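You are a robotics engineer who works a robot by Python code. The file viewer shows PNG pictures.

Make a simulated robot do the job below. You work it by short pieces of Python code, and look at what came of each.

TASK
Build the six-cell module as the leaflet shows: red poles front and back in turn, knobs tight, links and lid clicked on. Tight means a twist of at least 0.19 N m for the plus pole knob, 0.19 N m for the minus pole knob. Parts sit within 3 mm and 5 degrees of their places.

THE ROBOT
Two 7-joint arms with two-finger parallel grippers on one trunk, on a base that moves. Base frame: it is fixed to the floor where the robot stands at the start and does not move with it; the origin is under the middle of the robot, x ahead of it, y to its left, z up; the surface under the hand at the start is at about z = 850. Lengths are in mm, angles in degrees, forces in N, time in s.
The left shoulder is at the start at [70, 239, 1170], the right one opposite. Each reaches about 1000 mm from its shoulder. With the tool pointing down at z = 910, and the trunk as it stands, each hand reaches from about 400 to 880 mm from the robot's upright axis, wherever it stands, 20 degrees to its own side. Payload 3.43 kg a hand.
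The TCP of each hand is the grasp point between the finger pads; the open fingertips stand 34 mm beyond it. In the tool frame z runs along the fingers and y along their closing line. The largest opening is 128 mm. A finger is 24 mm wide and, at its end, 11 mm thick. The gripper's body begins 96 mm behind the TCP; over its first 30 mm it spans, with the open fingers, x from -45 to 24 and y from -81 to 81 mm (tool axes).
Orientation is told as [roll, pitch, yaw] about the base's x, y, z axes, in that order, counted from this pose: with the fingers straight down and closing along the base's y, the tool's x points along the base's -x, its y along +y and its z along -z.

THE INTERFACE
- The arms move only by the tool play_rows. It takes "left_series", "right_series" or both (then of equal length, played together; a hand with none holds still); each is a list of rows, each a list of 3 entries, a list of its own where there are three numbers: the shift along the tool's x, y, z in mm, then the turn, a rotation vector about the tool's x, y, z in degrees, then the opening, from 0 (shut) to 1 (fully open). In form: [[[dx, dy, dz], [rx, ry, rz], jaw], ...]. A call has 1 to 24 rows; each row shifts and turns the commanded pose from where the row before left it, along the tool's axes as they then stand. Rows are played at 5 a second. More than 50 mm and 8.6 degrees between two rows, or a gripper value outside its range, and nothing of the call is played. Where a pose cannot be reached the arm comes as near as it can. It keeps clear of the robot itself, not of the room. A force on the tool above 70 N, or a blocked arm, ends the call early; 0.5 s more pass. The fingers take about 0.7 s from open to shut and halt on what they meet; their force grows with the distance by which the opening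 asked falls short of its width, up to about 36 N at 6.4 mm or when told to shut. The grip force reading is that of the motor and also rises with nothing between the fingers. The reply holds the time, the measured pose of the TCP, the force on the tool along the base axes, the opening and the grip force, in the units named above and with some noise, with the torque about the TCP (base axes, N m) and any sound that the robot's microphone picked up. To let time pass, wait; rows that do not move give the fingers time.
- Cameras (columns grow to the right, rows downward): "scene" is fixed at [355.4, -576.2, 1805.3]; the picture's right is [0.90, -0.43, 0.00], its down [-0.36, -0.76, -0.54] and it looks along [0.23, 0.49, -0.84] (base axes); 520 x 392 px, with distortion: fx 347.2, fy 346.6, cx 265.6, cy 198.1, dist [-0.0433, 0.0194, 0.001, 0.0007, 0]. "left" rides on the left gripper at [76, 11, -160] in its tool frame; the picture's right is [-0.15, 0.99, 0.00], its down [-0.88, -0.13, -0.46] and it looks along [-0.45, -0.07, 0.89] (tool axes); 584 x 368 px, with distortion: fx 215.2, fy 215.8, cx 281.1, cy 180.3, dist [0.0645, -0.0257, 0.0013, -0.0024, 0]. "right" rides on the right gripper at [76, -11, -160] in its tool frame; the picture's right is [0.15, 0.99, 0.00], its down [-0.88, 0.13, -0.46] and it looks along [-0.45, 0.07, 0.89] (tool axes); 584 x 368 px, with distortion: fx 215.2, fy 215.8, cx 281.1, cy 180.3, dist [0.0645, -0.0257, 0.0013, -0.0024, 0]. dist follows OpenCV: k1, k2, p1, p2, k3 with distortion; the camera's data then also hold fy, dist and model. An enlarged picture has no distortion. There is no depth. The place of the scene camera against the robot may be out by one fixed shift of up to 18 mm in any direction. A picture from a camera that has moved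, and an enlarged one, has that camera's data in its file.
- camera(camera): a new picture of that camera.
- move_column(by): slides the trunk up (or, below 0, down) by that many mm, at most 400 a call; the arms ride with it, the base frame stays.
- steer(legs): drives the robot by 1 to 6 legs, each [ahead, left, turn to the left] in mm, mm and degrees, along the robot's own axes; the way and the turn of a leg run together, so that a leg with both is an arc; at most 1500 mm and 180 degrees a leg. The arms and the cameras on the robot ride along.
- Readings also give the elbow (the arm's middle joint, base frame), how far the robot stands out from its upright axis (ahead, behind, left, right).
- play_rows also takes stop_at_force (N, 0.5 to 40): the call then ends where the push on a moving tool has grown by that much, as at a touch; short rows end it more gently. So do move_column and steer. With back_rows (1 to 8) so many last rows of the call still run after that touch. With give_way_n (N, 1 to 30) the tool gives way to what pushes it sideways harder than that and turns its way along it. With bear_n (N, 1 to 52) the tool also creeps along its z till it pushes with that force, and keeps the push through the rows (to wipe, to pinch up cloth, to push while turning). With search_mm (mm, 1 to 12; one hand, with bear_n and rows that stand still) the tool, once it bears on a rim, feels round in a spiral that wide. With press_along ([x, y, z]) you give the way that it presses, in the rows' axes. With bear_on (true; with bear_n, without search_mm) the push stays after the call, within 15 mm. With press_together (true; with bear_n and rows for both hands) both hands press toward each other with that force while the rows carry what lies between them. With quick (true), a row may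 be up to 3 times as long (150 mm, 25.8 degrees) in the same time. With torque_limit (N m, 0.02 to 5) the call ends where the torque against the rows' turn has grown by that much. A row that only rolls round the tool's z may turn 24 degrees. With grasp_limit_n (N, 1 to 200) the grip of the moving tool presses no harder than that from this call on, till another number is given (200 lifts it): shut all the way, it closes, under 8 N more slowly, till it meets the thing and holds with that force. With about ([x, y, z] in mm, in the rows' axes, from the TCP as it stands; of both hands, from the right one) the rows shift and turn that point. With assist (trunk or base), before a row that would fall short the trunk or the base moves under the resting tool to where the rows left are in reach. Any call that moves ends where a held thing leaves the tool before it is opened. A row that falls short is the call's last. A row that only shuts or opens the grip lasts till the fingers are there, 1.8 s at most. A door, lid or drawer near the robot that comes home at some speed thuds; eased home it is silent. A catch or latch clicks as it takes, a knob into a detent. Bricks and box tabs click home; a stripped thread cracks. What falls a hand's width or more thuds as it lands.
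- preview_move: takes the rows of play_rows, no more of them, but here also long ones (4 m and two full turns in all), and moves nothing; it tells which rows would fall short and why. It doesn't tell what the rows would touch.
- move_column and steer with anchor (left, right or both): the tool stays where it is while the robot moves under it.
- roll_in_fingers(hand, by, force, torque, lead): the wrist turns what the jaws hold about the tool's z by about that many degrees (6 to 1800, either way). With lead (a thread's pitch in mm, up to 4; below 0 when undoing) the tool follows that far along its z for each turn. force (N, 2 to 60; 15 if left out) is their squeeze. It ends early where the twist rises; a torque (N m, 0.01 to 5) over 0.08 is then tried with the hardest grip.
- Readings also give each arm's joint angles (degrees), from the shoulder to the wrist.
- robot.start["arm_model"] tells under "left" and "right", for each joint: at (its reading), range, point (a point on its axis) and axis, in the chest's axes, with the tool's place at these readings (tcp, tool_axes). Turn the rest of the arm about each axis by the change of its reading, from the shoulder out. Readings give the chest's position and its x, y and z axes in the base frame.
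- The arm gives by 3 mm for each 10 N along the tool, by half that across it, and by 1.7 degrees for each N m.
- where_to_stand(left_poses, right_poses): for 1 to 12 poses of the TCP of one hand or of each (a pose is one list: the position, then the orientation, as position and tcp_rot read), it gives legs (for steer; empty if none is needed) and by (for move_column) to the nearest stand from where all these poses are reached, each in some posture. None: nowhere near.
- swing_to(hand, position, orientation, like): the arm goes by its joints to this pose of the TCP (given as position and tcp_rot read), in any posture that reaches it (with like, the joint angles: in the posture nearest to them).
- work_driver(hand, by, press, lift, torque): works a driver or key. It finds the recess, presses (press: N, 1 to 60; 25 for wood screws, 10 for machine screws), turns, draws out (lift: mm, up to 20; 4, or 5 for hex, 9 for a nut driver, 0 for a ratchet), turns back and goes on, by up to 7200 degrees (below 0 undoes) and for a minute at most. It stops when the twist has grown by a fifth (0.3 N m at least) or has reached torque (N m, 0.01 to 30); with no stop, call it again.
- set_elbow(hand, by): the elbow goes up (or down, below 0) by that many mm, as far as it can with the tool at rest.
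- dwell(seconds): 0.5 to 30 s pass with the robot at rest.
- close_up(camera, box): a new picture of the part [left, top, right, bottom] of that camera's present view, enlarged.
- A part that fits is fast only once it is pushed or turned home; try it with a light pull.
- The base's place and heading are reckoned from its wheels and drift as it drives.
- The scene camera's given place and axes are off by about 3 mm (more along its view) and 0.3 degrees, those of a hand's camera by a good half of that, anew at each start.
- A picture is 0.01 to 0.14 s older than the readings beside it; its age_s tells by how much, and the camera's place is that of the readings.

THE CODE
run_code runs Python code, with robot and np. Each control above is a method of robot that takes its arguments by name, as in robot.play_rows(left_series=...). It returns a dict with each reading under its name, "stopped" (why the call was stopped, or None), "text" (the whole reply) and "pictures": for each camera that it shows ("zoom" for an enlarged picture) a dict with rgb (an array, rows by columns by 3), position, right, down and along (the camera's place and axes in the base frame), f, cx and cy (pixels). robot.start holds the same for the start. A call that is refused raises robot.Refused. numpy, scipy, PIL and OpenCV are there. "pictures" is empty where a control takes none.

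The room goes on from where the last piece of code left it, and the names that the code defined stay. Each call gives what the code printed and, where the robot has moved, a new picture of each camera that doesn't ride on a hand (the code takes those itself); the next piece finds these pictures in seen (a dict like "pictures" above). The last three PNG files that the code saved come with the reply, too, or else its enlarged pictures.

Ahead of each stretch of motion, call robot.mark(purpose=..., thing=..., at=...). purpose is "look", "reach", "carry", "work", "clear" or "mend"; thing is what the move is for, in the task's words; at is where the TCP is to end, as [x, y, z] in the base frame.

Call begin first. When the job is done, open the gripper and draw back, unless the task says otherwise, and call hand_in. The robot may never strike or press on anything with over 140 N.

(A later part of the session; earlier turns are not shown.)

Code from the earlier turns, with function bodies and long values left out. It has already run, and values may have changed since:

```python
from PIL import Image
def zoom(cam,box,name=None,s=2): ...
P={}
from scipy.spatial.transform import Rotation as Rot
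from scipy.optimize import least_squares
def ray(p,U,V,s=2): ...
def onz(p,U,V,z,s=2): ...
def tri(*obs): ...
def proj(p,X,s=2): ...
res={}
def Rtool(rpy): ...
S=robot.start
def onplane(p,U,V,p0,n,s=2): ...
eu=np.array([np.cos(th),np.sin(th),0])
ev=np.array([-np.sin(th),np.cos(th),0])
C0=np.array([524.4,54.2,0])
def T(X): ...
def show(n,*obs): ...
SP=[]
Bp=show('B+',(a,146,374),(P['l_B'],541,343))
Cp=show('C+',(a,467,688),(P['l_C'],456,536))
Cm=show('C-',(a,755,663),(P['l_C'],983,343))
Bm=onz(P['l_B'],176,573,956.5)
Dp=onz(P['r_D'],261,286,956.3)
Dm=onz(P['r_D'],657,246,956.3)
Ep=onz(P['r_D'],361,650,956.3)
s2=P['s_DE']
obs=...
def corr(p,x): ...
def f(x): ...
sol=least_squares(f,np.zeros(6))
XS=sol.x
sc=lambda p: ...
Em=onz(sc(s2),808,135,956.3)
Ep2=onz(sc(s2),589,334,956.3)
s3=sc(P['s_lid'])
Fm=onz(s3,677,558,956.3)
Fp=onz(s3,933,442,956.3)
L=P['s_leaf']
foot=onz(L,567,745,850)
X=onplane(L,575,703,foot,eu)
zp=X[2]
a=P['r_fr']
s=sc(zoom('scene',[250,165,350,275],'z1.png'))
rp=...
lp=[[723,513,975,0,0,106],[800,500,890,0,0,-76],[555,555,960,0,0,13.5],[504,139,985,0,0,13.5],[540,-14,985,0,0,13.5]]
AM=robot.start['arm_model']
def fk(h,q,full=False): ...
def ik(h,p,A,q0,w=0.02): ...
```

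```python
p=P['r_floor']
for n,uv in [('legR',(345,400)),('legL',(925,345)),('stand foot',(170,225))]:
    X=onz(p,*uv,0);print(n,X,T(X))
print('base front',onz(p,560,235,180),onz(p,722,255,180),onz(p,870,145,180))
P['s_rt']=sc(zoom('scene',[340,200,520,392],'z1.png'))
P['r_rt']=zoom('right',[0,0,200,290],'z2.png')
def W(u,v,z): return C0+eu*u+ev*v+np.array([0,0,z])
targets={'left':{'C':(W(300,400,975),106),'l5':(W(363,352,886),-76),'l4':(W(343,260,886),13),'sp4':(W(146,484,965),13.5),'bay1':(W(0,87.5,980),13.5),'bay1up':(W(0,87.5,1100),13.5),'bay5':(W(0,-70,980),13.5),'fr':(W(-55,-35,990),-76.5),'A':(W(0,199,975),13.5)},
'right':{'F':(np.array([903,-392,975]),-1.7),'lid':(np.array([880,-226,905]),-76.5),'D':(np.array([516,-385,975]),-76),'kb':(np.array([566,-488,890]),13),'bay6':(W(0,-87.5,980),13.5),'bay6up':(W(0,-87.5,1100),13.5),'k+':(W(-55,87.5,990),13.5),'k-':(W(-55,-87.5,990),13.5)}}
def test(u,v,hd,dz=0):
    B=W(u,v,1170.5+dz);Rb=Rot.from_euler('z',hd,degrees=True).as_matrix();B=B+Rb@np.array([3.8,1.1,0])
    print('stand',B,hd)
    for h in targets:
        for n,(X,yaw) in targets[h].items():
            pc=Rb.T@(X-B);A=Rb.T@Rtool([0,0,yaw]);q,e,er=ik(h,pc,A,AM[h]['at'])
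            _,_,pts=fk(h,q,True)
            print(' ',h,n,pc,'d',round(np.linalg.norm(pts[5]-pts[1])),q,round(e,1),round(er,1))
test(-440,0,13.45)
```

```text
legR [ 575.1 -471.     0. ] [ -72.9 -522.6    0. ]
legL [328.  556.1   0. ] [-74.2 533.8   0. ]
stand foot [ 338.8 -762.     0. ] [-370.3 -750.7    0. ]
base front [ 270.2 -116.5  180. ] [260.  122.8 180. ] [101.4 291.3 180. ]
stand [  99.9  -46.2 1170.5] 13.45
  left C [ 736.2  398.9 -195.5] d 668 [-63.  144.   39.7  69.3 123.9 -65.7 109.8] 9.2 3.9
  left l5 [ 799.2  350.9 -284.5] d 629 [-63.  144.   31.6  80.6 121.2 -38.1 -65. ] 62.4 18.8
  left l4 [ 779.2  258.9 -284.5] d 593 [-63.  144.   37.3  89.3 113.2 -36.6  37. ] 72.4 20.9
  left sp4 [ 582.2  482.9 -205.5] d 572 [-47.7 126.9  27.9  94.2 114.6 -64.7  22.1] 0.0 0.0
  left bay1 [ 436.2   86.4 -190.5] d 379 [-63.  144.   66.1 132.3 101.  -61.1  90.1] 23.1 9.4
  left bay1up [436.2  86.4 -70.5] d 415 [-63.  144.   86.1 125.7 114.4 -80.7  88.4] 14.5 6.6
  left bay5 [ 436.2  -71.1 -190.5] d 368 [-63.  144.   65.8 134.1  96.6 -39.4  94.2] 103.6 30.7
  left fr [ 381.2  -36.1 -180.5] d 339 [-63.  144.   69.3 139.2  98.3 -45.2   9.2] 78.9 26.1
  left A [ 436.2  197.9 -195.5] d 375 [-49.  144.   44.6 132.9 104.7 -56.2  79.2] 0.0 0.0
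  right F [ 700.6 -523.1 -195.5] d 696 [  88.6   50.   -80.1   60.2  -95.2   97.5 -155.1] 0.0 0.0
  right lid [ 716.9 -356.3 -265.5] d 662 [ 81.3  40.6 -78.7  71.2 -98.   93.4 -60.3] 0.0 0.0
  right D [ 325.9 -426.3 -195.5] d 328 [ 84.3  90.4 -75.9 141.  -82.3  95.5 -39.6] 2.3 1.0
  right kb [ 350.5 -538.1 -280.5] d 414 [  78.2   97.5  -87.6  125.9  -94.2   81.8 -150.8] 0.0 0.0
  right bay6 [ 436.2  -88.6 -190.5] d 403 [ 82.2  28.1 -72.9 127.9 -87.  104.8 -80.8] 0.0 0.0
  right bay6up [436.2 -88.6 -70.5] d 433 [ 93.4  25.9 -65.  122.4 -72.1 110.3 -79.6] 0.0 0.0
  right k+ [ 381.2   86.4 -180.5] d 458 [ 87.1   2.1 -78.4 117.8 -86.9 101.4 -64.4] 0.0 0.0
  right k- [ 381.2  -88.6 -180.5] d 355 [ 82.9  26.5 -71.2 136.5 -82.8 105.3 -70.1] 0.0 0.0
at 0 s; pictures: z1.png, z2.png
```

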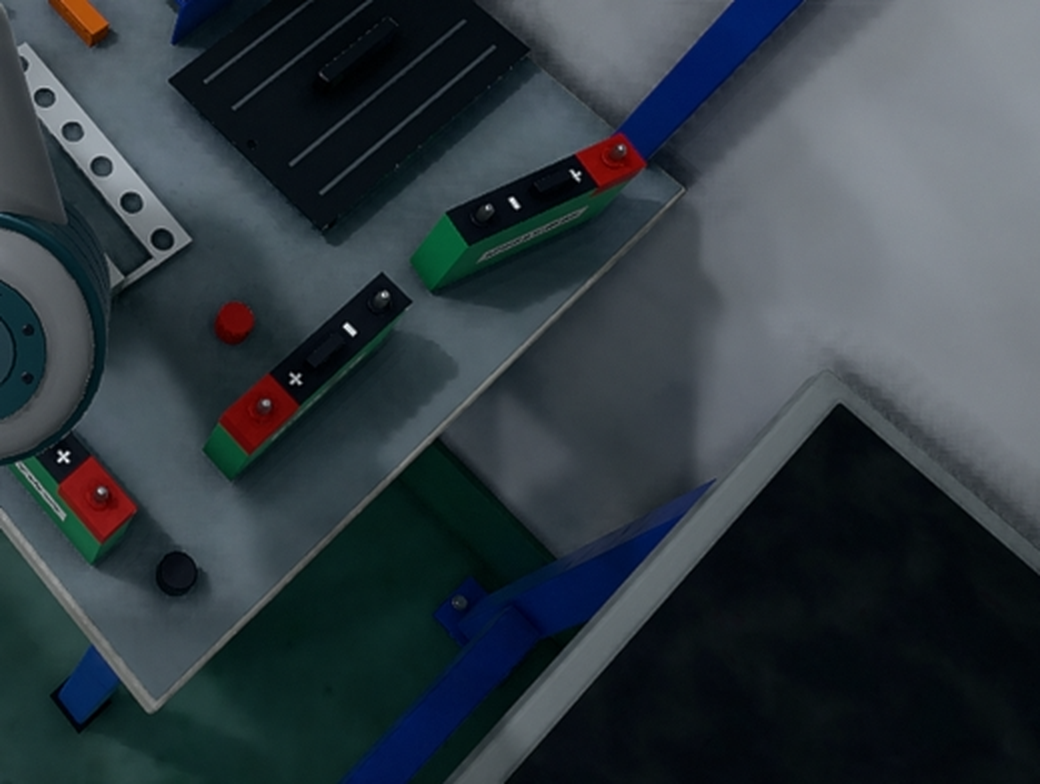

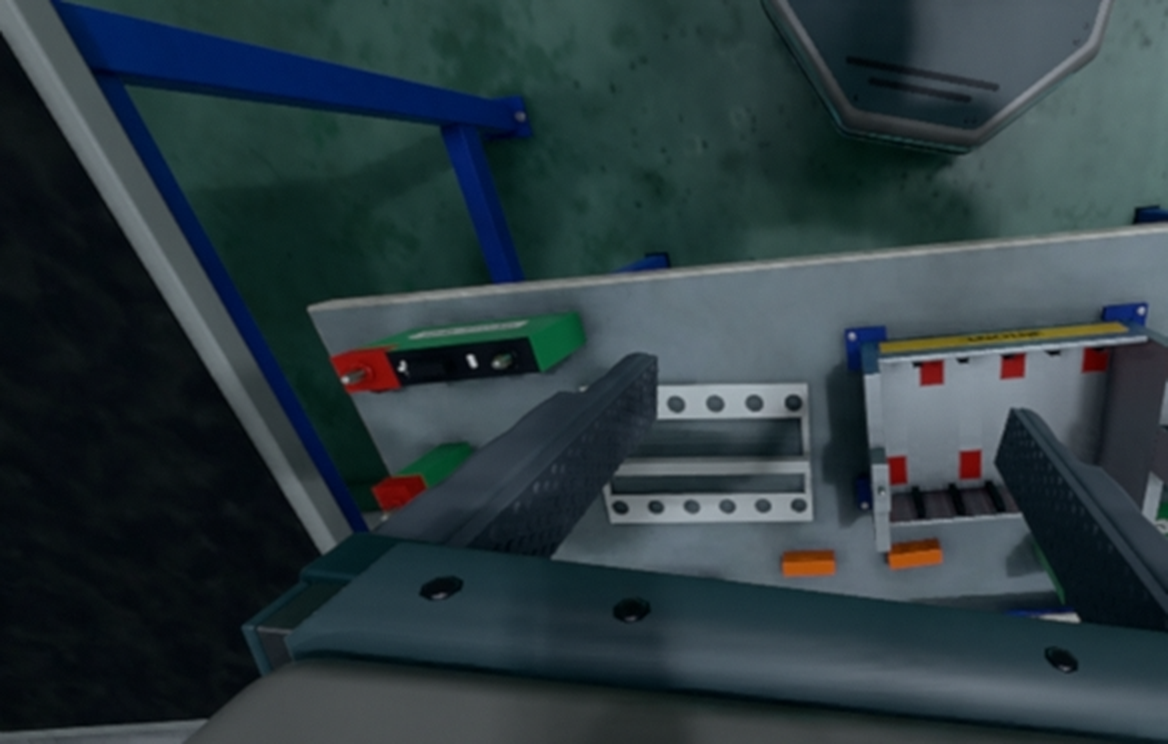

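```python
def test(u,v,hd,h,seed,tg,dz=0):
    B=W(u,v,1170.5+dz);Rb=Rot.from_euler('z',hd,degrees=True).as_matrix();B=B+Rb@np.array([3.8,1.1,0])
    print('stand',B,hd,seed)
    for n,(X,yaw) in tg.items():
        pc=Rb.T@(X-B);A=Rb.T@Rtool([0,0,yaw]);q,e,er=ik(h,pc,A,seed)
        _,_,pts=fk(h,q,True)
        print(' ',h,n,pc,'yaw',yaw,'d',round(np.linalg.norm(pts[5]-pts[1])),q,round(e,1),round(er,1),'elb',pts[3])
tl={'A':(W(0,199,975),13.5),'bay1':(W(0,87.5,980),13.5),'bay1up':(W(0,87.5,1100),13.5),'B+':(W(134,122,975),112.6),'B-':(W(134,122,975),-67.4),'C+':(W(300,400,975),106),'C-':(W(300,400,975),-74),'sp4':(W(146,484,965),13.5),'bay5':(W(0,-70,980),13.5),'fr':(W(-55,35,990),103.5),'fr-':(W(-55,35,990),-76.5)}
test(-475,0,13.45,'left',[85,40,-75,110,-90,100,0],tl)
test(-475,0,13.45,'left',[85,40,-75,110,90,-100,0],tl)
test(-475,0,13.45,'right',AM['right']['at'],targets['right'])
```

```text
stand [  65.9  -54.3 1170.5] 13.45 [85, 40, -75, 110, -90, 100, 0]
  left A [ 471.2  197.9 -195.5] yaw 13.5 d 410 [ 82.6  44.9 -73.7 126.8 -87.4 101.9 -98.6] 0.0 0.0 elb [389.8 518.4 -30.5]
  left bay1 [ 471.2   86.4 -190.5] yaw 13.5 d 435 [ 84.5  28.7 -75.8 122.  -87.8 102.3 -87. ] 0.0 0.0 elb [455.6 416.4 -27.2]
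  left bay1up [471.2  86.4 -70.5] yaw 13.5 d 463 [ 92.3  25.7 -64.9 116.8 -75.5 112.  -85.5] 0.0 0.0 elb [463.6 397.1  31.9]
  left B+ [ 605.2  120.9 -195.5] yaw 112.6 d 554 [ 85.7  29.  -77.8  98.4 -92.1 100.6 -12. ] 0.0 0.0 elb [455.3 418.  -20. ]
  left B- [ 605.2  120.9 -195.5] yaw -67.4 d 554 [ 87.2  29.2 -79.9  98.4 -91.   99.  168. ] 0.1 0.0 elb [455.  419.4 -11.2]
  left C+ [ 771.2  398.9 -195.5] yaw 106 d 725 [ 89.4  34.  -80.5  48.8 -96.4  96.8 -73. ] 0.0 0.0 elb [438.9 450.9   4.2]
  left C- [ 771.2  398.9 -195.5] yaw -74 d 725 [  87.3   33.6  -74.7   48.7 -100.8   99.1  106.6] 0.0 0.0 elb [440.1 448.7  -6.3]
  left sp4 [ 617.2  482.9 -205.5] yaw 13.5 d 604 [  84.5   60.8  -77.4   86.8  -93.    97.8 -154.5] 0.0 0.0 elb [301.8 596.8 -13.5]
  left bay5 [ 471.2  -71.1 -190.5] yaw 13.5 d 512 [ 86.7   7.3 -79.4 107.2 -89.9 100.6 -80.3] 0.0 0.0 elb [494.3 260.7 -16.2]
  left fr [ 416.2   33.9 -180.5] yaw 103.5 d 409 [ 87.3  20.7 -77.4 126.8 -84.8 100.7  16.3] 0.0 0.0 elb [477.5 360.1  -9.6]
  left fr- [ 416.2   33.9 -180.5] yaw -76.5 d 410 [ 141.3    2.2 -138.2  126.7  -50.5   34.5  169. ] 0.0 0.0 elb [351.9 232.9 321.2]
stand [  65.9  -54.3 1170.5] 13.45 [85, 40, -75, 110, 90, -100, 0]
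  left A [ 471.2  197.9 -195.5] yaw 13.5 d 409 [ 85.   45.3 -76.8 126.8  93.2 -99.8  81.3] 0.0 0.0 elb [388.8 520.6 -18.6]
  left bay1 [ 471.2   86.4 -190.5] yaw 13.5 d 435 [ 86.7  29.2 -78.5 122.   93.  -99.8  92.9] 0.0 0.0 elb [455.1 419.1 -13.5]
  left bay1up [471.2  86.4 -70.5] yaw 13.5 d 463 [104.1  29.  -80.2 116.8 109.  -98.9  90.4] 0.0 0.0 elb [442.4 417.6 103.2]
  left B+ [ 605.2  120.9 -195.5] yaw 112.6 d 553 [  82.9   28.4  -73.7   98.4   85.8 -103.6  167.8] 0.0 0.0 elb [455.7 414.3 -36.6]
  left B- [ 605.2  120.9 -195.5] yaw -67.4 d 554 [  85.7   29.   -77.8   98.4   87.9 -100.6  -12. ] 0.0 0.0 elb [455.3 417.9 -20.1]
  left C+ [ 771.2  398.9 -195.5] yaw 106 d 725 [ 87.3  33.6 -74.7  48.8  79.2 -99.1 106.6] 0.0 0.0 elb [440.  448.9  -6.4]
  left C- [ 771.2  398.9 -195.5] yaw -74 d 725 [ 89.4  33.9 -80.5  48.8  83.7 -96.8 -73. ] 0.0 0.0 elb [439.  450.7   4.2]
  left sp4 [ 617.2  482.9 -205.5] yaw 13.5 d 604 [ 82.8  60.6 -74.8  86.8  86.1 -98.8  25.4] 0.0 0.0 elb [302.4 596.1 -19.1]
  left bay5 [ 471.2  -71.1 -190.5] yaw 13.5 d 512 [  86.7    7.3  -79.5  107.2   90.1 -100.5   99.7] 0.0 0.0 elb [494.3 260.7 -16. ]
  left fr [ 416.2   33.9 -180.5] yaw 103.5 d 409 [ 141.3    2.2 -138.3  126.8  129.5  -34.5  169. ] 0.0 0.0 elb [351.7 232.8 321.3]
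  left fr- [ 416.2   33.9 -180.5] yaw -76.5 d 409 [  87.3   20.7  -77.4  126.8   95.2 -100.7   16.3] 0.0 0.0 elb [477.5 360.   -9.7]
stand [  65.9  -54.3 1170.5] 13.45 [100.65, 26.19, -58.94, 118.91, -62.24, 115.03, -78.31]
  right F [ 735.6 -523.1 -195.5] yaw -1.7 d 728 [  90.4   43.4  -82.6   47.1  -95.1   96.  -161.3] 0.0 0.0 elb [ 399.2 -511.3    7.9]
  right lid [ 751.9 -356.3 -265.5] yaw -76.5 d 696 [ 83.1  35.5 -80.7  60.  -97.5  92.  -66.1] 0.0 0.0 elb [ 431.2 -463.3  -37.2]
  right D [ 360.9 -426.3 -195.5] yaw -76 d 351 [ 82.6  86.3 -74.4 137.1 -84.1  96.1 -39.5] 0.0 0.0 elb [ 125.7 -666.     1.2]
  right kb [ 385.5 -538.1 -280.5] yaw 13 d 439 [  76.7   92.8  -85.1  121.3  -93.7   82.8 -150.8] 0.0 0.0 elb [  77.4 -670.1    0.1]
  right bay6 [ 471.2  -88.6 -190.5] yaw 13.5 d 435 [ 82.8  28.3 -73.7 122.  -88.4 104.3 -87. ] 0.0 0.0 elb [ 456.  -415.8  -38.7]
  right bay6up [471.2 -88.6 -70.5] yaw 13.5 d 463 [ 93.   25.9 -66.  116.7 -75.2 111.2 -85.8] 0.0 0.0 elb [ 462.6 -400.9   36.1]
  right k+ [ 416.2   86.4 -180.5] yaw 13.5 d 483 [ 87.2   3.6 -78.6 113.  -87.9 101.4 -70.6] 0.0 0.0 elb [ 495.  -235.4  -12.4]
  right k- [ 416.2  -88.6 -180.5] yaw 13.5 d 386 [ 82.9  27.5 -71.7 131.  -84.7 105.4 -76.9] 0.0 0.0 elb [ 458.2 -411.2  -36.9]
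at 0 s; pictures: none, as the robot has not moved
```

```python
goal=W(-475,0,0)[:2];tt=np.radians(13.45)
V=np.array([[np.sin(tt),-(1-np.cos(tt))],[1-np.cos(tt),np.sin(tt)]])/tt
leg=np.linalg.solve(V,goal);print(goal,leg)
Rz=Rot.from_euler('z',13.45,degrees=True).as_matrix()
robot.mark(purpose='reach',thing='cells',at=[float(x) for x in Rz@np.array(S['left_position'])+np.r_[goal,0]])
r=robot.steer(legs=[[float(leg[0]),float(leg[1]),13.45]])
print(r['text'])
```

```text
[ 62.4 -56.3] [ 55.5 -63.4]
time: 1.7
left_position: [505.0, 493.7, 1134.6]
left_tcp_rot: [-0.1, 0.1, 13.3]
left_wrist_force: [-0.3, 0.4, -0.5]
left_moment: [0.01, 0.01, -0.02]
left_width: 127.9
left_grip_force: 0.1
left_joint angles: [-30.0, 130.2, 31.4, 97.4, 123.4, -81.0, 25.9]
left_elbow: [169.8, 539.7, 1405.4]
right_position: [504.4, -59.0, 1178.3]
right_tcp_rot: [0.0, 0.2, 13.2]
right_wrist_force: [0.5, -0.8, -0.4]
right_moment: [0.0, 0.0, 0.03]
right_width: 127.9
right_grip_force: 0.1
right_joint angles: [100.6, 26.1, -59.0, 118.8, -62.3, 115.1, -78.3]
right_elbow: [601.5, -344.9, 1259.9]
trunk travel left (down, up): [-650.0, 290.0]
robot x, y, heading: [63.3, -57.5, 13.0]
stands out: [610.0, 299.0, 644.0, 482.0]
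chest position: [67.2, -54.4, 1169.0]
chest axes: [[0.9734, 0.2292, -0.0043], [-0.2292, 0.9734, -0.0007], [0.004, 0.0017, 1.0]]
at 2 s; pictures: scene
```

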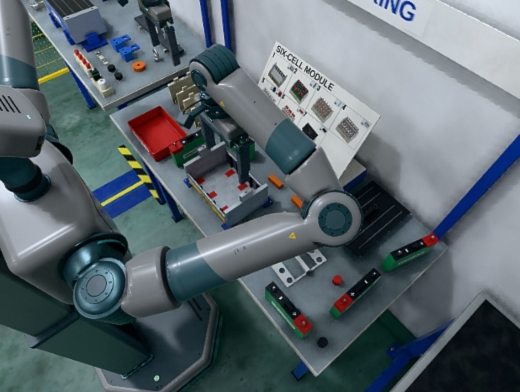

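```python
r=robot.camera(camera='right');print(r.keys());print(r['text'])
for i in range(4):
    r=robot.camera(camera='right');p=r['pictures']['right'];print(np.round(p['position'],2).tolist(),p['along'].tolist(),r.get('right_position'))
def box_around(cam,pts,pad=8):
    p=robot.camera(camera=cam)['pictures'][cam]
    if cam=='scene':p=sc(p)
    uv=proj(p,pts,1);lo=uv.min(0)-pad;hi=uv.max(0)+pad
    H,Wd=p['rgb'].shape[:2]
    return [int(max(0,lo[0])),int(max(0,lo[1])),int(min(Wd,hi[0])),int(min(H,hi[1]))]
tray=[W(u,v,z) for u in(-90,85) for v in(-125,125) for z in(850,980)]
P['r2_tray']=zoom('right',box_around('right',tray,2),'z1.png')
P['l2_tray']=zoom('left',box_around('left',tray+[W(0,215,950),W(75,215,850)],2),'z2.png')
P['s2_tray']=sc(zoom('scene',box_around('scene',tray,2),'z3.png'))
```

```text
dict_keys(['stopped', 'text', 'taken', 'pictures'])
taken
[434.8, -87.3, 1337.2] [0.4208, 0.1676, -0.8915] None
[434.8, -87.3, 1337.2] [0.4208, 0.1676, -0.8915] None
[434.8, -87.3, 1337.2] [0.4208, 0.1676, -0.8915] None
[434.8, -87.3, 1337.2] [0.4208, 0.1676, -0.8915] None
at 2 s; pictures: z1.png, z2.png, z3.png
```

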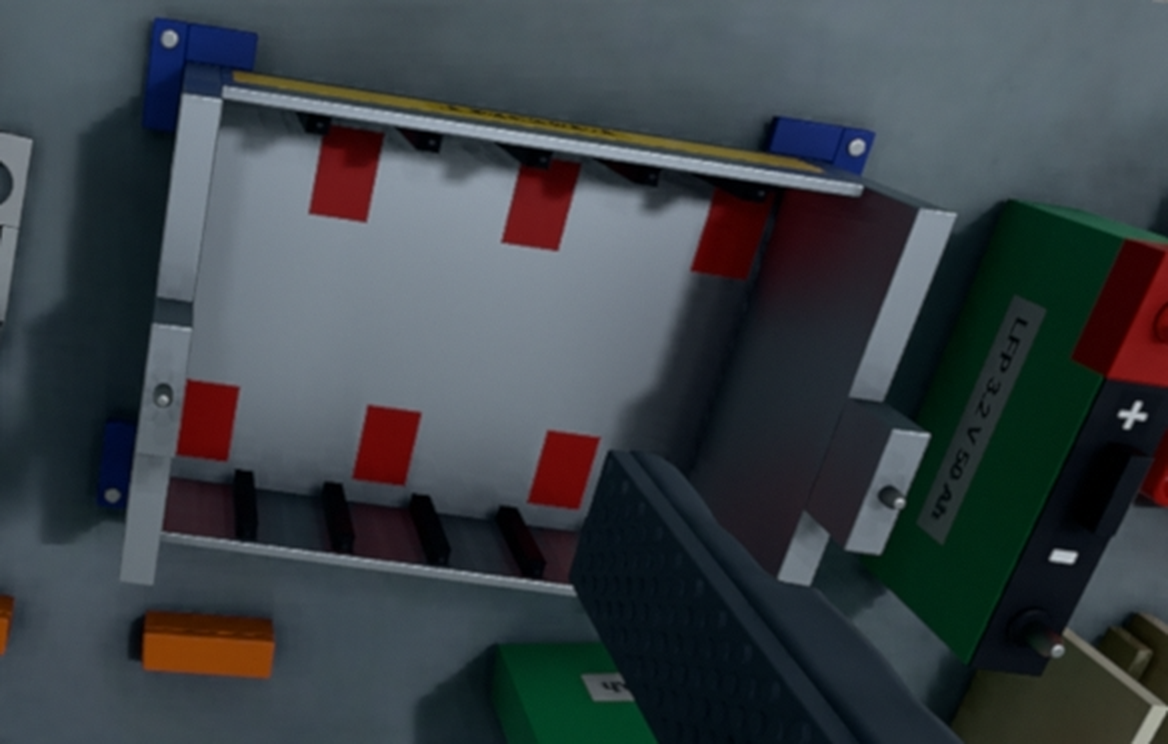

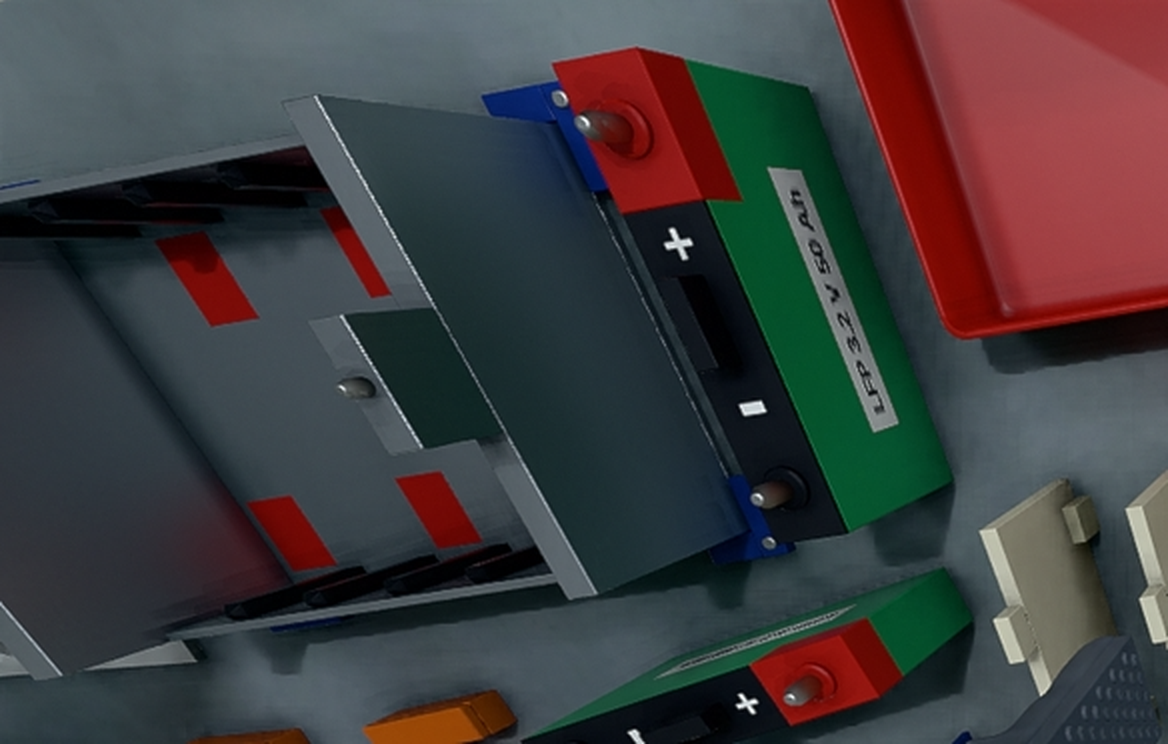

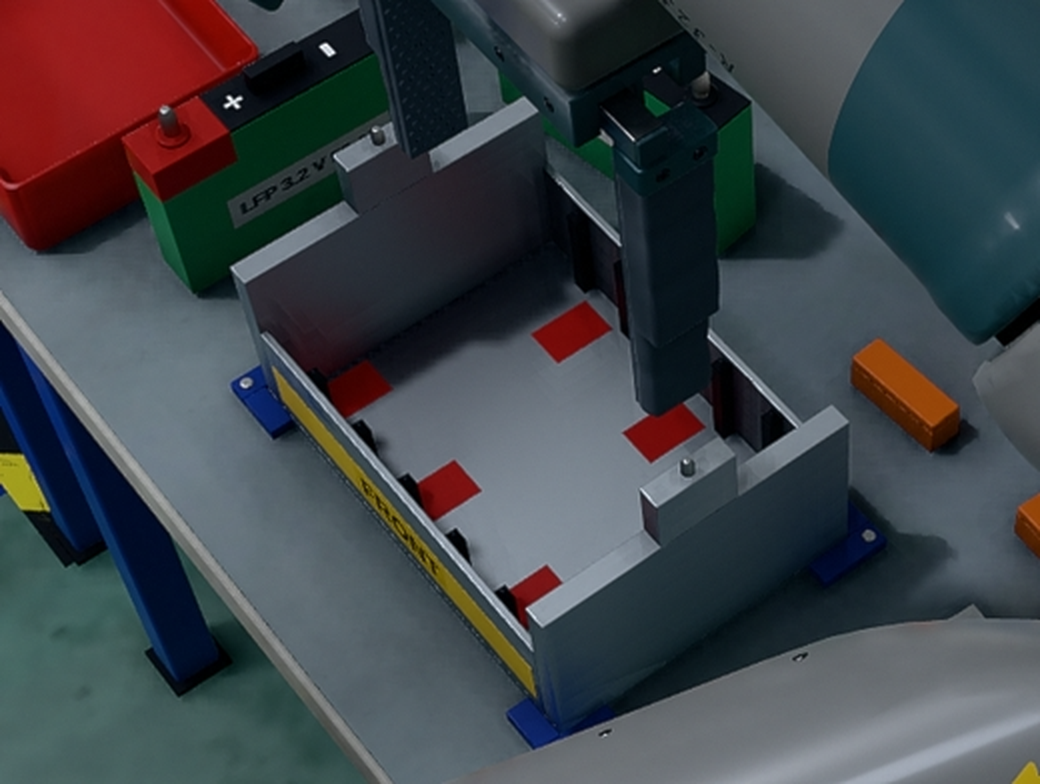

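```python
np.set_printoptions(precision=2,suppress=True,linewidth=170)
names='vi vo ud zw ub zb zp zf ui pit mw u1 u2 z0 su sv sz'.split()
x0=np.array([104.1,115.4,77.5,94.5,20,124.5,132.5,60.6,74.7,35.2,10,35,65,5,-85,122.5,7])
def tp(m,k):
    t=k.split();g=dict(zip(names,m))
    if t[0]=='w': # wall: side L/R, f/b, i/o
        return np.array([g['ud']*(-1 if t[2]=='f' else 1),(g['vi'] if t[3]=='i' else g['vo'])*(1 if t[1]=='L' else -1),g['zw']])
    if t[0]=='b':
        return np.array([g['ub']*(-1 if t[2]=='f' else 1),(g['vi'] if t[3]=='i' else g['vo'])*(1 if t[1]=='L' else -1),g['zb']])
    if t[0]=='p': return np.array([0,(g['vi']+g['vo'])/2*(1 if t[1]=='L' else -1),g['zp']])
    if t[0]=='f': return np.array([(g['ui'] if t[3]=='i' else g['ud'])*(-1 if t[2]=='f' else 1),g['vi']*(1 if t[1]=='L' else -1),g['zf']])
    if t[0]=='m': # mark n, L/R, i/o
        n=int(t[1]);return np.array([(g['u1'] if t[3]=='i' else g['u2'])*(-1 if n%2 else 1),(3.5-n)*g['pit']+g['mw']*(1 if t[2]=='L' else -1),g['z0']])
    if t[0]=='s': return np.array([g['su']*(1 if t[2]=='f' else -1),g['sv']*(1 if t[1]=='L' else -1),g['sz']])
OB={'r_tray':{'s L f':(838,120),'s R f':(199,176),'s R b':(228,549),'p L':(945,470),'p R':(265,519),'w L f o':(943,202),'w L f i':(909,203),'w R f i':(262,260),'w R f o':(229,262),'w R b i':(284,648),'w R b o':(254,650),'b L f o':(960,404),'b L f i':(923,407),'m 5 L i':(402,281),'m 5 R i':(350,285),'m 3 L i':(581,266),'m 3 R i':(527,270),'m 4 L i':(484,426),'m 4 R i':(436,430),'m 4 L o':(485,488),'m 4 R o':(437,491),'m 6 L i':(320,439),'m 1 R i':(706,256)},
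'l_tray':{'s L f':(519,143),'s L b':(718,444),'p L':(426,358),'p R':(54,540),'w L f o':(367,155),'w L f i':(349,166),'w R f i':(5,359),'w R b i':(288,629),'w L b o':(615,489),'w L b i':(596,497),'b L f o':(415,305),'m 5 L i':(356,361),'m 5 R i':(332,375),'m 4 L i':(490,446),'m 4 R i':(466,458),'m 4 L o':(527,491),'m 6 L i':(399,486)},
'r2_tray':{'s L f':(856,147),'s R f':(169,39),'s R b':(112,495),'p L':(900,502),'p R':(163,401),'w L f o':(955,213),'w L f i':(919,209),'w R f i':(222,98),'w R f o':(183,94),'w R b i':(153,585),'w R b o':(121,582),'b L f o':(930,435),'b L f i':(892,430),'b L b o':(881,555),'b L b i':(844,551),'b R f i':(191,327),'b R f o':(153,324),'m 5 L i':(367,222),'m 5 R i':(309,213),'m 3 L i':(558,251),'m 3 R i':(501,242),'m 1 L i':(747,280),'m 1 R i':(691,271),'m 6 L i':(239,386),'m 6 L o':(228,461),'m 4 L i':(421,412),'m 4 R i':(368,405),'m 4 L o':(405,485),'m 4 R o':(354,479),'m 2 L i':(600,437),'m 2 R i':(547,430),'m 2 L o':(578,509),'m 2 R o':(528,502),'f L f i':(860,195),'f R b i':(163,533)},
'l2_tray':{'s L f':(560,99),'s L b':(769,543),'p L':(339,388),'w L f o':(317,96),'w L f i':(282,101),'w L b o':(597,595),'w L b i':(568,599),'w R b i':(60,677),'w R b o':(35,680),'b L f o':(341,316),'b L f i':(309,321),'b L b o':(422,449),'b L b i':(390,454),'m 5 L i':(258,319),'m 5 R i':(211,326),'m 5 L o':(204,233),'m 5 R o':(157,240),'m 4 L i':(440,472),'m 4 R i':(396,479),'m 4 L o':(481,542),'m 4 R o':(437,548),'m 6 L i':(292,496),'m 6 L o':(337,565)},
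's2_tray':{'s L f':(246,383),'s R b':(869,536),'p L':(376,128),'p R':(688,461),'w L f o':(231,266),'w L f i':(244,283),'w L b o':(524,96),'w L b i':(540,112),'w R f i':(528,607),'w R f o':(543,624),'w R b i':(832,405),'w R b o':(849,421),'m 2 L i':(531,334),'m 2 R i':(557,362),'m 2 L o':(586,301),'m 2 R o':(612,328),'m 4 L i':(623,433),'m 4 R i':(649,463),'m 1 L i':(366,360),'m 1 R i':(392,389),'m 3 L i':(456,460),'m 3 R i':(482,490)}}
def Rz_(a): return Rot.from_euler('z',a,degrees=True).as_matrix()
keys=list(OB)
def f(x):
    m=x[:17];r=[]
    for i,k in enumerate(keys):
        fr=x[17:20] if k in('r_tray','l_tray','s2_tray') else x[20:23]
        c=x[24+6*i:30+6*i];p=corr(P[k],c)
        X=np.array([tp(m,n) for n in OB[k]])@Rz_(fr[2]).T+np.array([fr[0],fr[1],850])
        r+=list((proj(p,X)-np.array(list(OB[k].values()))).ravel())
        r+=list(c[:3]/(5 if k[0]=='s' else 1.2))+list(c[3:]/0.2)
    r.append(x[23]);return np.array(r)
x=np.r_[x0,524.4,54.2,13.45,524.4,54.2,13.45,0,np.zeros(30)]
sol=least_squares(f,x,loss='soft_l1');x=sol.x;TM=x[:17]
print(dict(zip(names,np.round(TM,2))));print(x[17:23]);print(x[24:].reshape(5,6));r=f(x);print(np.std(r),np.abs(r).max())
TR0=x[17:20].copy();TR1=x[20:23].copy()
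h=[onz(P['r_fr'],*uv,852.5) for uv in [(95,445),(202,444),(309,442),(416,441),(524,440),(631,438),(262,134),(380,132),(497,131),(615,129)]]
print([T(q) for q in h]);print(np.linalg.norm(h[5]-h[0])/5,np.linalg.norm(h[9]-h[5]))
```

```text
{'vi': np.float64(104.43), 'vo': np.float64(115.58), 'ud': np.float64(78.22), 'zw': np.float64(93.06), 'ub': np.float64(19.61), 'zb': np.float64(123.44), 'zp': np.float64(131.43), 'zf': np.float64(56.15), 'ui': np.float64(75.44), 'pit': np.float64(35.94), 'mw': np.float64(10.57), 'u1': np.float64(34.23), 'u2': np.float64(65.49), 'z0': np.float64(2.6), 'su': np.float64(-85.32), 'sv': np.float64(122.67), 'sz': np.float64(5.37)}
[525.77  55.22  13.57 526.42  54.2   13.47]
[[-0.25  0.3   1.72 -0.12  0.08  0.03]
 [ 0.4  -0.3  -1.12  0.12  0.09  0.18]
 [-0.46  0.09  0.75 -0.02  0.09  0.11]
 [ 0.46 -0.09 -1.77  0.1   0.06  0.02]
 [-2.66  0.08  4.29 -0.13 -0.11 -0.01]]
0.9476534644070691 6.145488603396302
[array([  69.78, -365.78,  852.5 ]), array([  72.54, -330.14,  852.5 ]), array([  74.93, -294.43,  852.5 ]), array([  77.69, -258.83,  852.5 ]), array([  80.49, -222.9 ,  852.5 ]), array([  82.86, -187.27,  852.5 ]), array([ -34.13, -286.41,  852.5 ]), array([ -31.62, -250.55,  852.5 ]), array([ -28.81, -215.07,  852.5 ]), array([ -26.31, -179.25,  852.5 ])]
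35.79718129349869 109.46528388491639
at 2 s; pictures: none, as the robot has not moved
```

```python
def W1(u,v,z): return Rz_(TR1[2])@np.array([u,v,0.])+np.array([TR1[0],TR1[1],z])
zoom('right',box_around('right',[W1(60,-110,850),W1(80,0,915),W1(80,-110,915),W1(60,0,850)],2),'z1.png')
p=zoom('scene',box_around('scene',[W1(60,-110,850),W1(80,110,915),W1(80,-110,915),W1(60,110,850)],2),None)
im=np.clip((p['rgb']/255.)**0.5*255,0,255).astype('uint8');Image.fromarray(im).resize((1040,784),Image.LANCZOS).save('z2.png')
p=zoom('left',box_around('left',[W1(60,-110,850),W1(80,110,915),W1(80,-110,915),W1(60,110,850)],2),None)
im=np.clip((p['rgb']/255.)**0.5*255,0,255).astype('uint8');Image.fromarray(im).resize((1168,744),Image.LANCZOS).save('z3.png')
```

```text
at 2 s; pictures: z1.png, z2.png, z3.png
```

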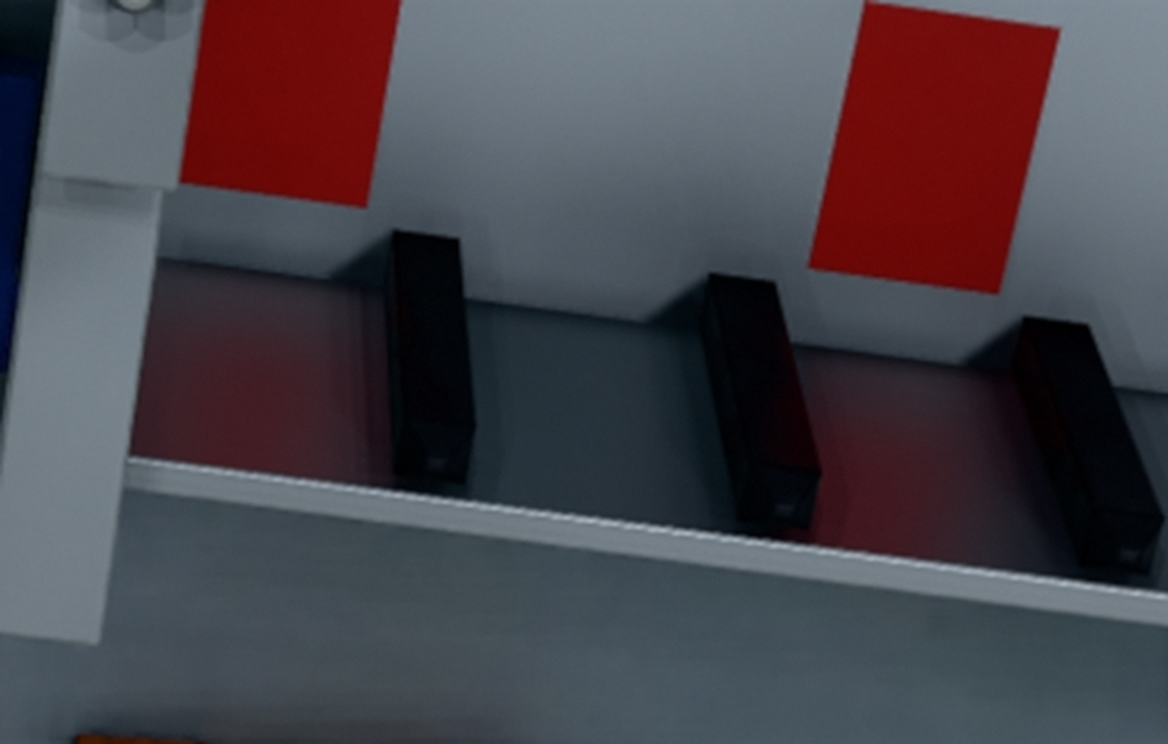

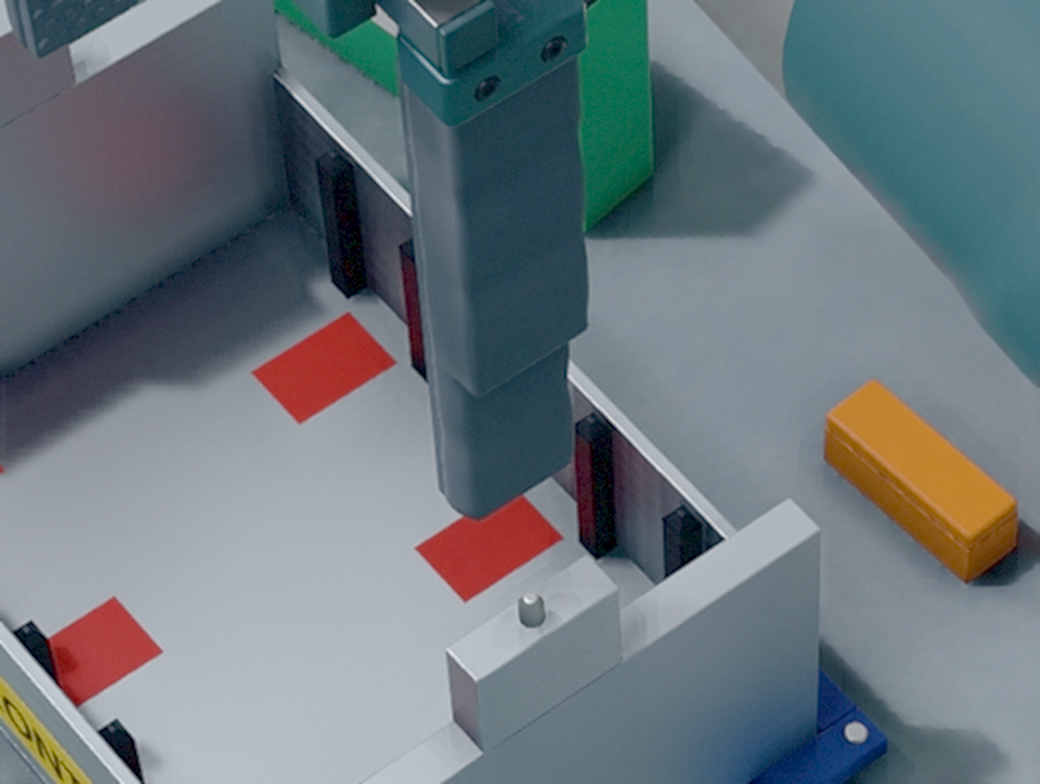

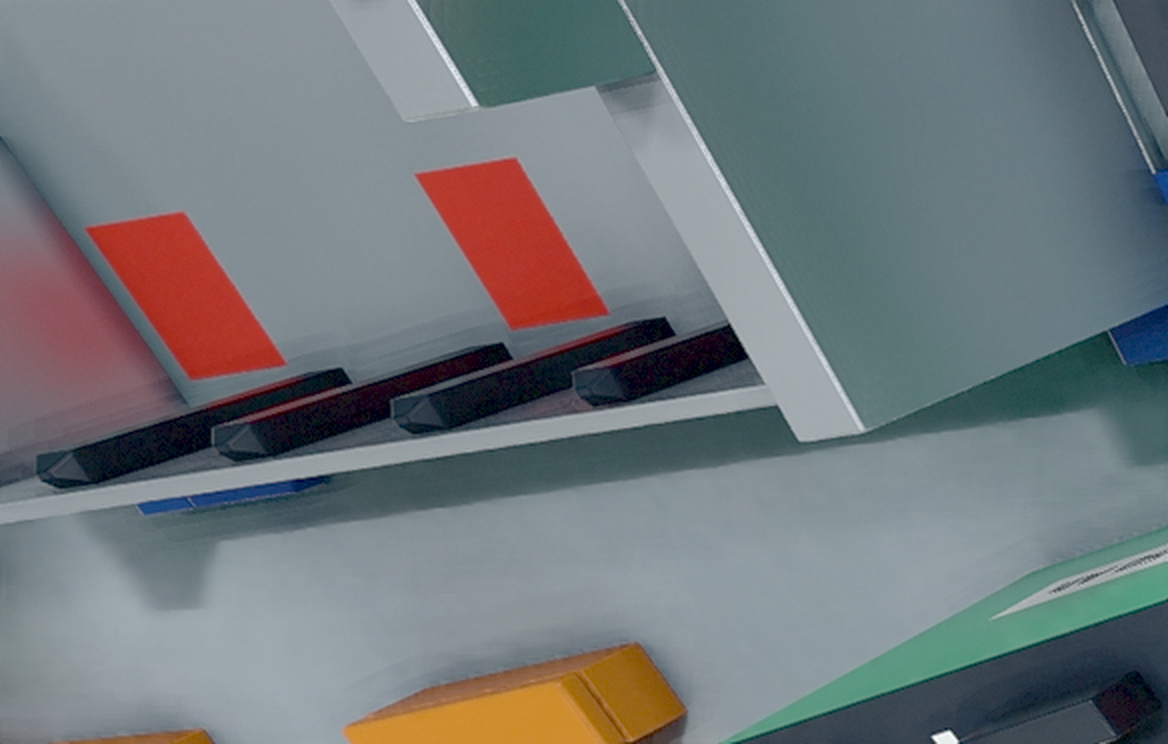

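```python
ST={}
def upd(r):
    for k,v in r.items():
        if k not in('pictures',): ST[k]=v
    return r
upd(r if 'left_position' in r else {})
import re
last_text='''left_position: [505.0, 493.7, 1134.6]'''
ST.update({'left_position':[505.0,493.7,1134.6],'left_tcp_rot':[-0.1,0.1,13.3],'right_position':[504.4,-59.0,1178.3],'right_tcp_rot':[0,0.2,13.2],'left_width':128,'right_width':128,'left_joint angles':[-30.0,130.2,31.4,97.4,123.4,-81.0,25.9],'right_joint angles':[100.6,26.1,-59.0,118.8,-62.3,115.1,-78.3],'chest position':[67.2,-54.4,1169.0],'chest axes':[[0.9734,0.2292,-0.0043],[-0.2292,0.9734,-0.0007],[0.004,0.0017,1.0]]})
def pose(h): return np.array(ST[h+'_position'],float),Rtool(ST[h+'_tcp_rot'])
def torows(poses,jaws):
    rows=[]
    for (p0,R0),(p1,R1),j in zip(poses[:-1],poses[1:],jaws):
        rows.append([[float(a) for a in R0.T@(p1-p0)],[float(a) for a in np.degrees(Rot.from_matrix(R0.T@R1).as_rotvec())],float(np.clip(j,0,1))])
    return rows
def prev(h,targets):
    ps=[pose(h)]+[(np.array(p,float),Rtool(o)) for p,o in targets]
    print(robot.preview_move(**{h+'_series':torows(ps,[1]*len(targets))})['text'])
p0=pose('right')[0]
prev('right',[(p0-[0,0,100],[0,0,13.2+45]),(p0-[0,0,100],[0,0,13.2+85])])
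prev('right',[(W1(264,-522,1040),[0,0,0]),(W1(264,-522,975),[0,0,0])])
prev('right',[(W1(264,-522,1040),[0,0,-90]),(W1(264,-522,975),[0,0,-91.7])])
p0=pose('left')[0]
prev('left',[(p0,[0,0,-13]),(p0,[0,0,-40])])
CA=np.array(ST['chest axes']).T;CP=np.array(ST['chest position'])
def ikw(h,p,rpy,seed): return ik(h,CA.T@(np.array(p)-CP),CA.T@Rtool(rpy),seed)
q0=np.array(ST['left_joint angles'])
for nm,p,yaw,seed in [('A nonflip',W1(0,199,1060),103.5,[85,40,-75,110,-90,100,0]),('A flip',W1(0,199,1060),-76.5,[95,40,-75,110,100,-90,0]),('C flip',W1(300,400,1060),16,[95,40,-75,60,100,-90,0]),('C nonflip',W1(300,400,1060),16,[95,40,-75,60,-80,90,-150])]:
    q1,e,er=ikw('left',p,[0,0,yaw],seed);print(nm,q1,e,er)
    for t in np.linspace(0,1,7):
        pp,A,pts=fk('left',q0+(q1-q0)*t,True);print('   ',T(CA@pp+CP),(CA@A)[:,2],T(CA@pts[3]+CP))
```

```text
every row is in reach
every row is in reach
every row is in reach
every row is in reach
A nonflip [ 91.97  43.76 -70.04 123.65 -76.62 106.77  -7.63] 0.001465357613645234 0.0003715394950894648
    [  80.24  430.83 1136.13] [ 0. -0. -1.] [-233.35  554.26 1406.21]
    [ 156.31  580.53 1192.3 ] [ 0.65  0.29 -0.71] [-338.32  620.56 1355.19]
    [ 179.31  590.17 1260.5 ] [ 0.97  0.19 -0.14] [-385.28  658.81 1257.34]
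    [ 145.2   442.75 1292.78] [ 0.89 -0.35  0.28] [-358.38  665.73 1156.76]
    [  38.9   246.39 1245.08] [ 0.37 -0.91  0.16] [-271.09  641.16 1098.29]
    [ -47.51  156.34 1116.4 ] [-0.13 -0.84 -0.53] [-160.55  588.   1109.79]
    [   1.92  198.53 1060.  ] [ 0. -0. -1.] [ -72.4   511.62 1191.8 ]
A flip [  97.74   44.94  -77.6   123.64  104.69 -101.62   -8.94] 0.0010706237662532754 0.00040830418338016285
    [  80.24  430.83 1136.13] [ 0. -0. -1.] [-233.35  554.26 1406.21]
    [  -0.84  530.65 1124.79] [ 0.06 -0.08 -1.  ] [-341.17  620.21 1356.88]
    [ -46.75  540.98 1063.83] [ 0.1  -0.24 -0.96] [-388.65  658.53 1259.27]
    [ -41.7   476.33 1008.85] [ 0.09 -0.4  -0.91] [-359.77  665.97 1160.52]
    [-14.49 371.62 995.72] [ 0.02 -0.44 -0.9 ] [-270.41  642.49 1107.7 ]
    [   1.89  268.11 1019.95] [-0.05 -0.31 -0.95] [-161.29  591.18 1128.37]
    [   1.92  198.53 1060.  ] [ 0. -0. -1.] [ -80.56  517.54 1220.11]
C flip [  98.97   32.17  -86.33   44.05   89.24 -101.29   14.8 ] 0.002651610972425594 0.0017615931331504992
    [  80.24  430.83 1136.13] [ 0. -0. -1.] [-233.35  554.26 1406.21]
    [  26.45  617.33 1139.14] [ 0.16 -0.05 -0.99] [-343.87  627.5  1342.19]
    [ -14.35  704.67 1043.8 ] [ 0.25 -0.18 -0.95] [-382.04  663.86 1227.14]
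    [ 21.46 681.4  927.8 ] [ 0.25 -0.36 -0.9 ] [-332.53  659.45 1119.5 ]
    [117.33 586.04 875.32] [ 0.15 -0.45 -0.88] [-220.88  615.65 1073.84]
    [223.07 478.22 919.41] [ 0.02 -0.34 -0.94] [-100.63  538.64 1115.48]
    [ 301.86  399.65 1060.  ] [ 0. -0. -1.] [ -27.69  437.85 1230.52]
C nonflip [  99.     32.17  -86.4    44.05  -90.71  101.28 -165.21] 0.006119314660629698 0.003054118581133932
    [  80.24  430.83 1136.13] [ 0. -0. -1.] [-233.35  554.26 1406.21]
    [ 155.16  706.05 1215.32] [ 0.6   0.45 -0.66] [-343.89  627.5  1342.19]
    [ 150.57  860.5  1234.87] [ 0.77  0.62 -0.14] [-382.05  663.86 1227.14]
    [ 216.1   799.85 1176.03] [0.93 0.32 0.15] [-332.53  659.45 1119.52]
    [ 307.67  572.01 1088.86] [ 0.95 -0.32  0.02] [-220.86  615.65 1073.9 ]
    [ 320.94  383.29 1006.35] [ 0.52 -0.63 -0.57] [-100.62  538.65 1115.61]
    [ 301.86  399.65 1060.  ] [ 0. -0. -1.] [ -27.74  437.88 1230.71]
at 2 s; pictures: scene
```

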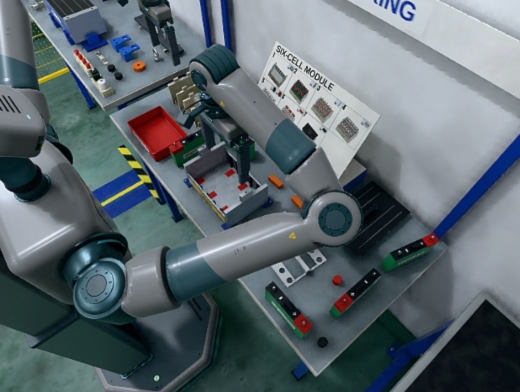

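```python
def brief(r,hands=('left','right')):
    upd(r);print('t',r['time'],'stopped:',r['stopped'])
    for h in hands:
        print(' ',h,'uvz',T1(r[h+'_position']),'rot',r[h+'_tcp_rot'],'F',r[h+'_wrist_force'],'M',r[h+'_moment'],'w',r[h+'_width'],'g',r[h+'_grip_force'],'q',r[h+'_joint angles'])
    for l in r['text'].split('\n'):
        if not re.match(r'(time|left_|right_|trunk travel|robot x|stands out|chest )',l): print('  |',l)
    return r
def T1(X): return Rz_(-TR1[2])@(np.array(X,float)-np.array([TR1[0],TR1[1],0]))
YT=TR1[2]
def mark(purpose,thing,at): robot.mark(purpose=purpose,thing=thing,at=[float(round(a,1)) for a in at])
pA=W1(-2,198,1075)
q1,e,er=ikw('left',pA,[0,0,YT+90],[85,40,-75,110,-90,100,0]);print(q1)
mark('reach','cell',pA)
try:
    r=robot.swing_to(hand='left',position=[float(a) for a in pA],orientation=[0,0,float(YT+90)],like=[float(a) for a in q1]);brief(r)
except robot.Refused as e: print('refused',e)
```

```text
[ 93.44  43.34 -69.29 123.12 -74.8  107.69  -7.17]
t 10.0 stopped: None
  left uvz [  -1.71  198.15 1073.9 ] rot [0.2, 0.0, 103.5] F [-0.5, 0.0, 0.6] M [-0.02, -0.04, 0.05] w 127.9 g 0.0 q [94.9, 43.8, -71.3, 123.8, -74.4, 106.1, -6.9]
  right uvz [ -47.44 -105.24 1177.8 ] rot [0.1, 0.1, 13.2] F [-0.2, -0.1, -1.1] M [0.01, 0.0, 0.02] w 127.9 g 0.0 q [100.3, 26.2, -59.0, 119.2, -62.5, 115.0, -78.2]
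at 10 s; pictures: scene
```

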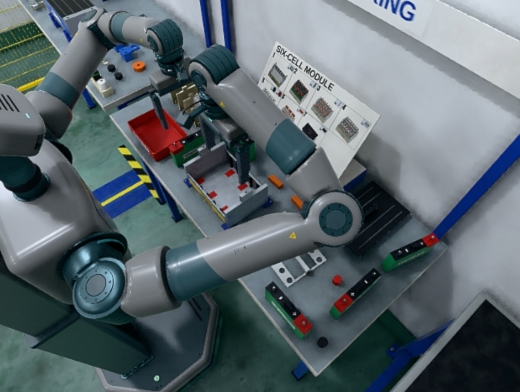

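```python
def snap(cam,name=None,s=2):
    p=robot.camera(camera=cam)['pictures'][cam]
    if name:
        im=Image.fromarray(p['rgb']); im.resize((im.width*s,im.height*s),Image.LANCZOS).save(name)
    return p
P['l3']=snap('left','z1.png')
P['l3_A']=zoom('left',box_around('left',[W1(u,v,z) for u in(-80,80) for v in(180,215) for z in(850,960)]+[W1(0,100,980)],4),'z2.png')
```

```text
at 10 s; pictures: z1.png, z2.png
```

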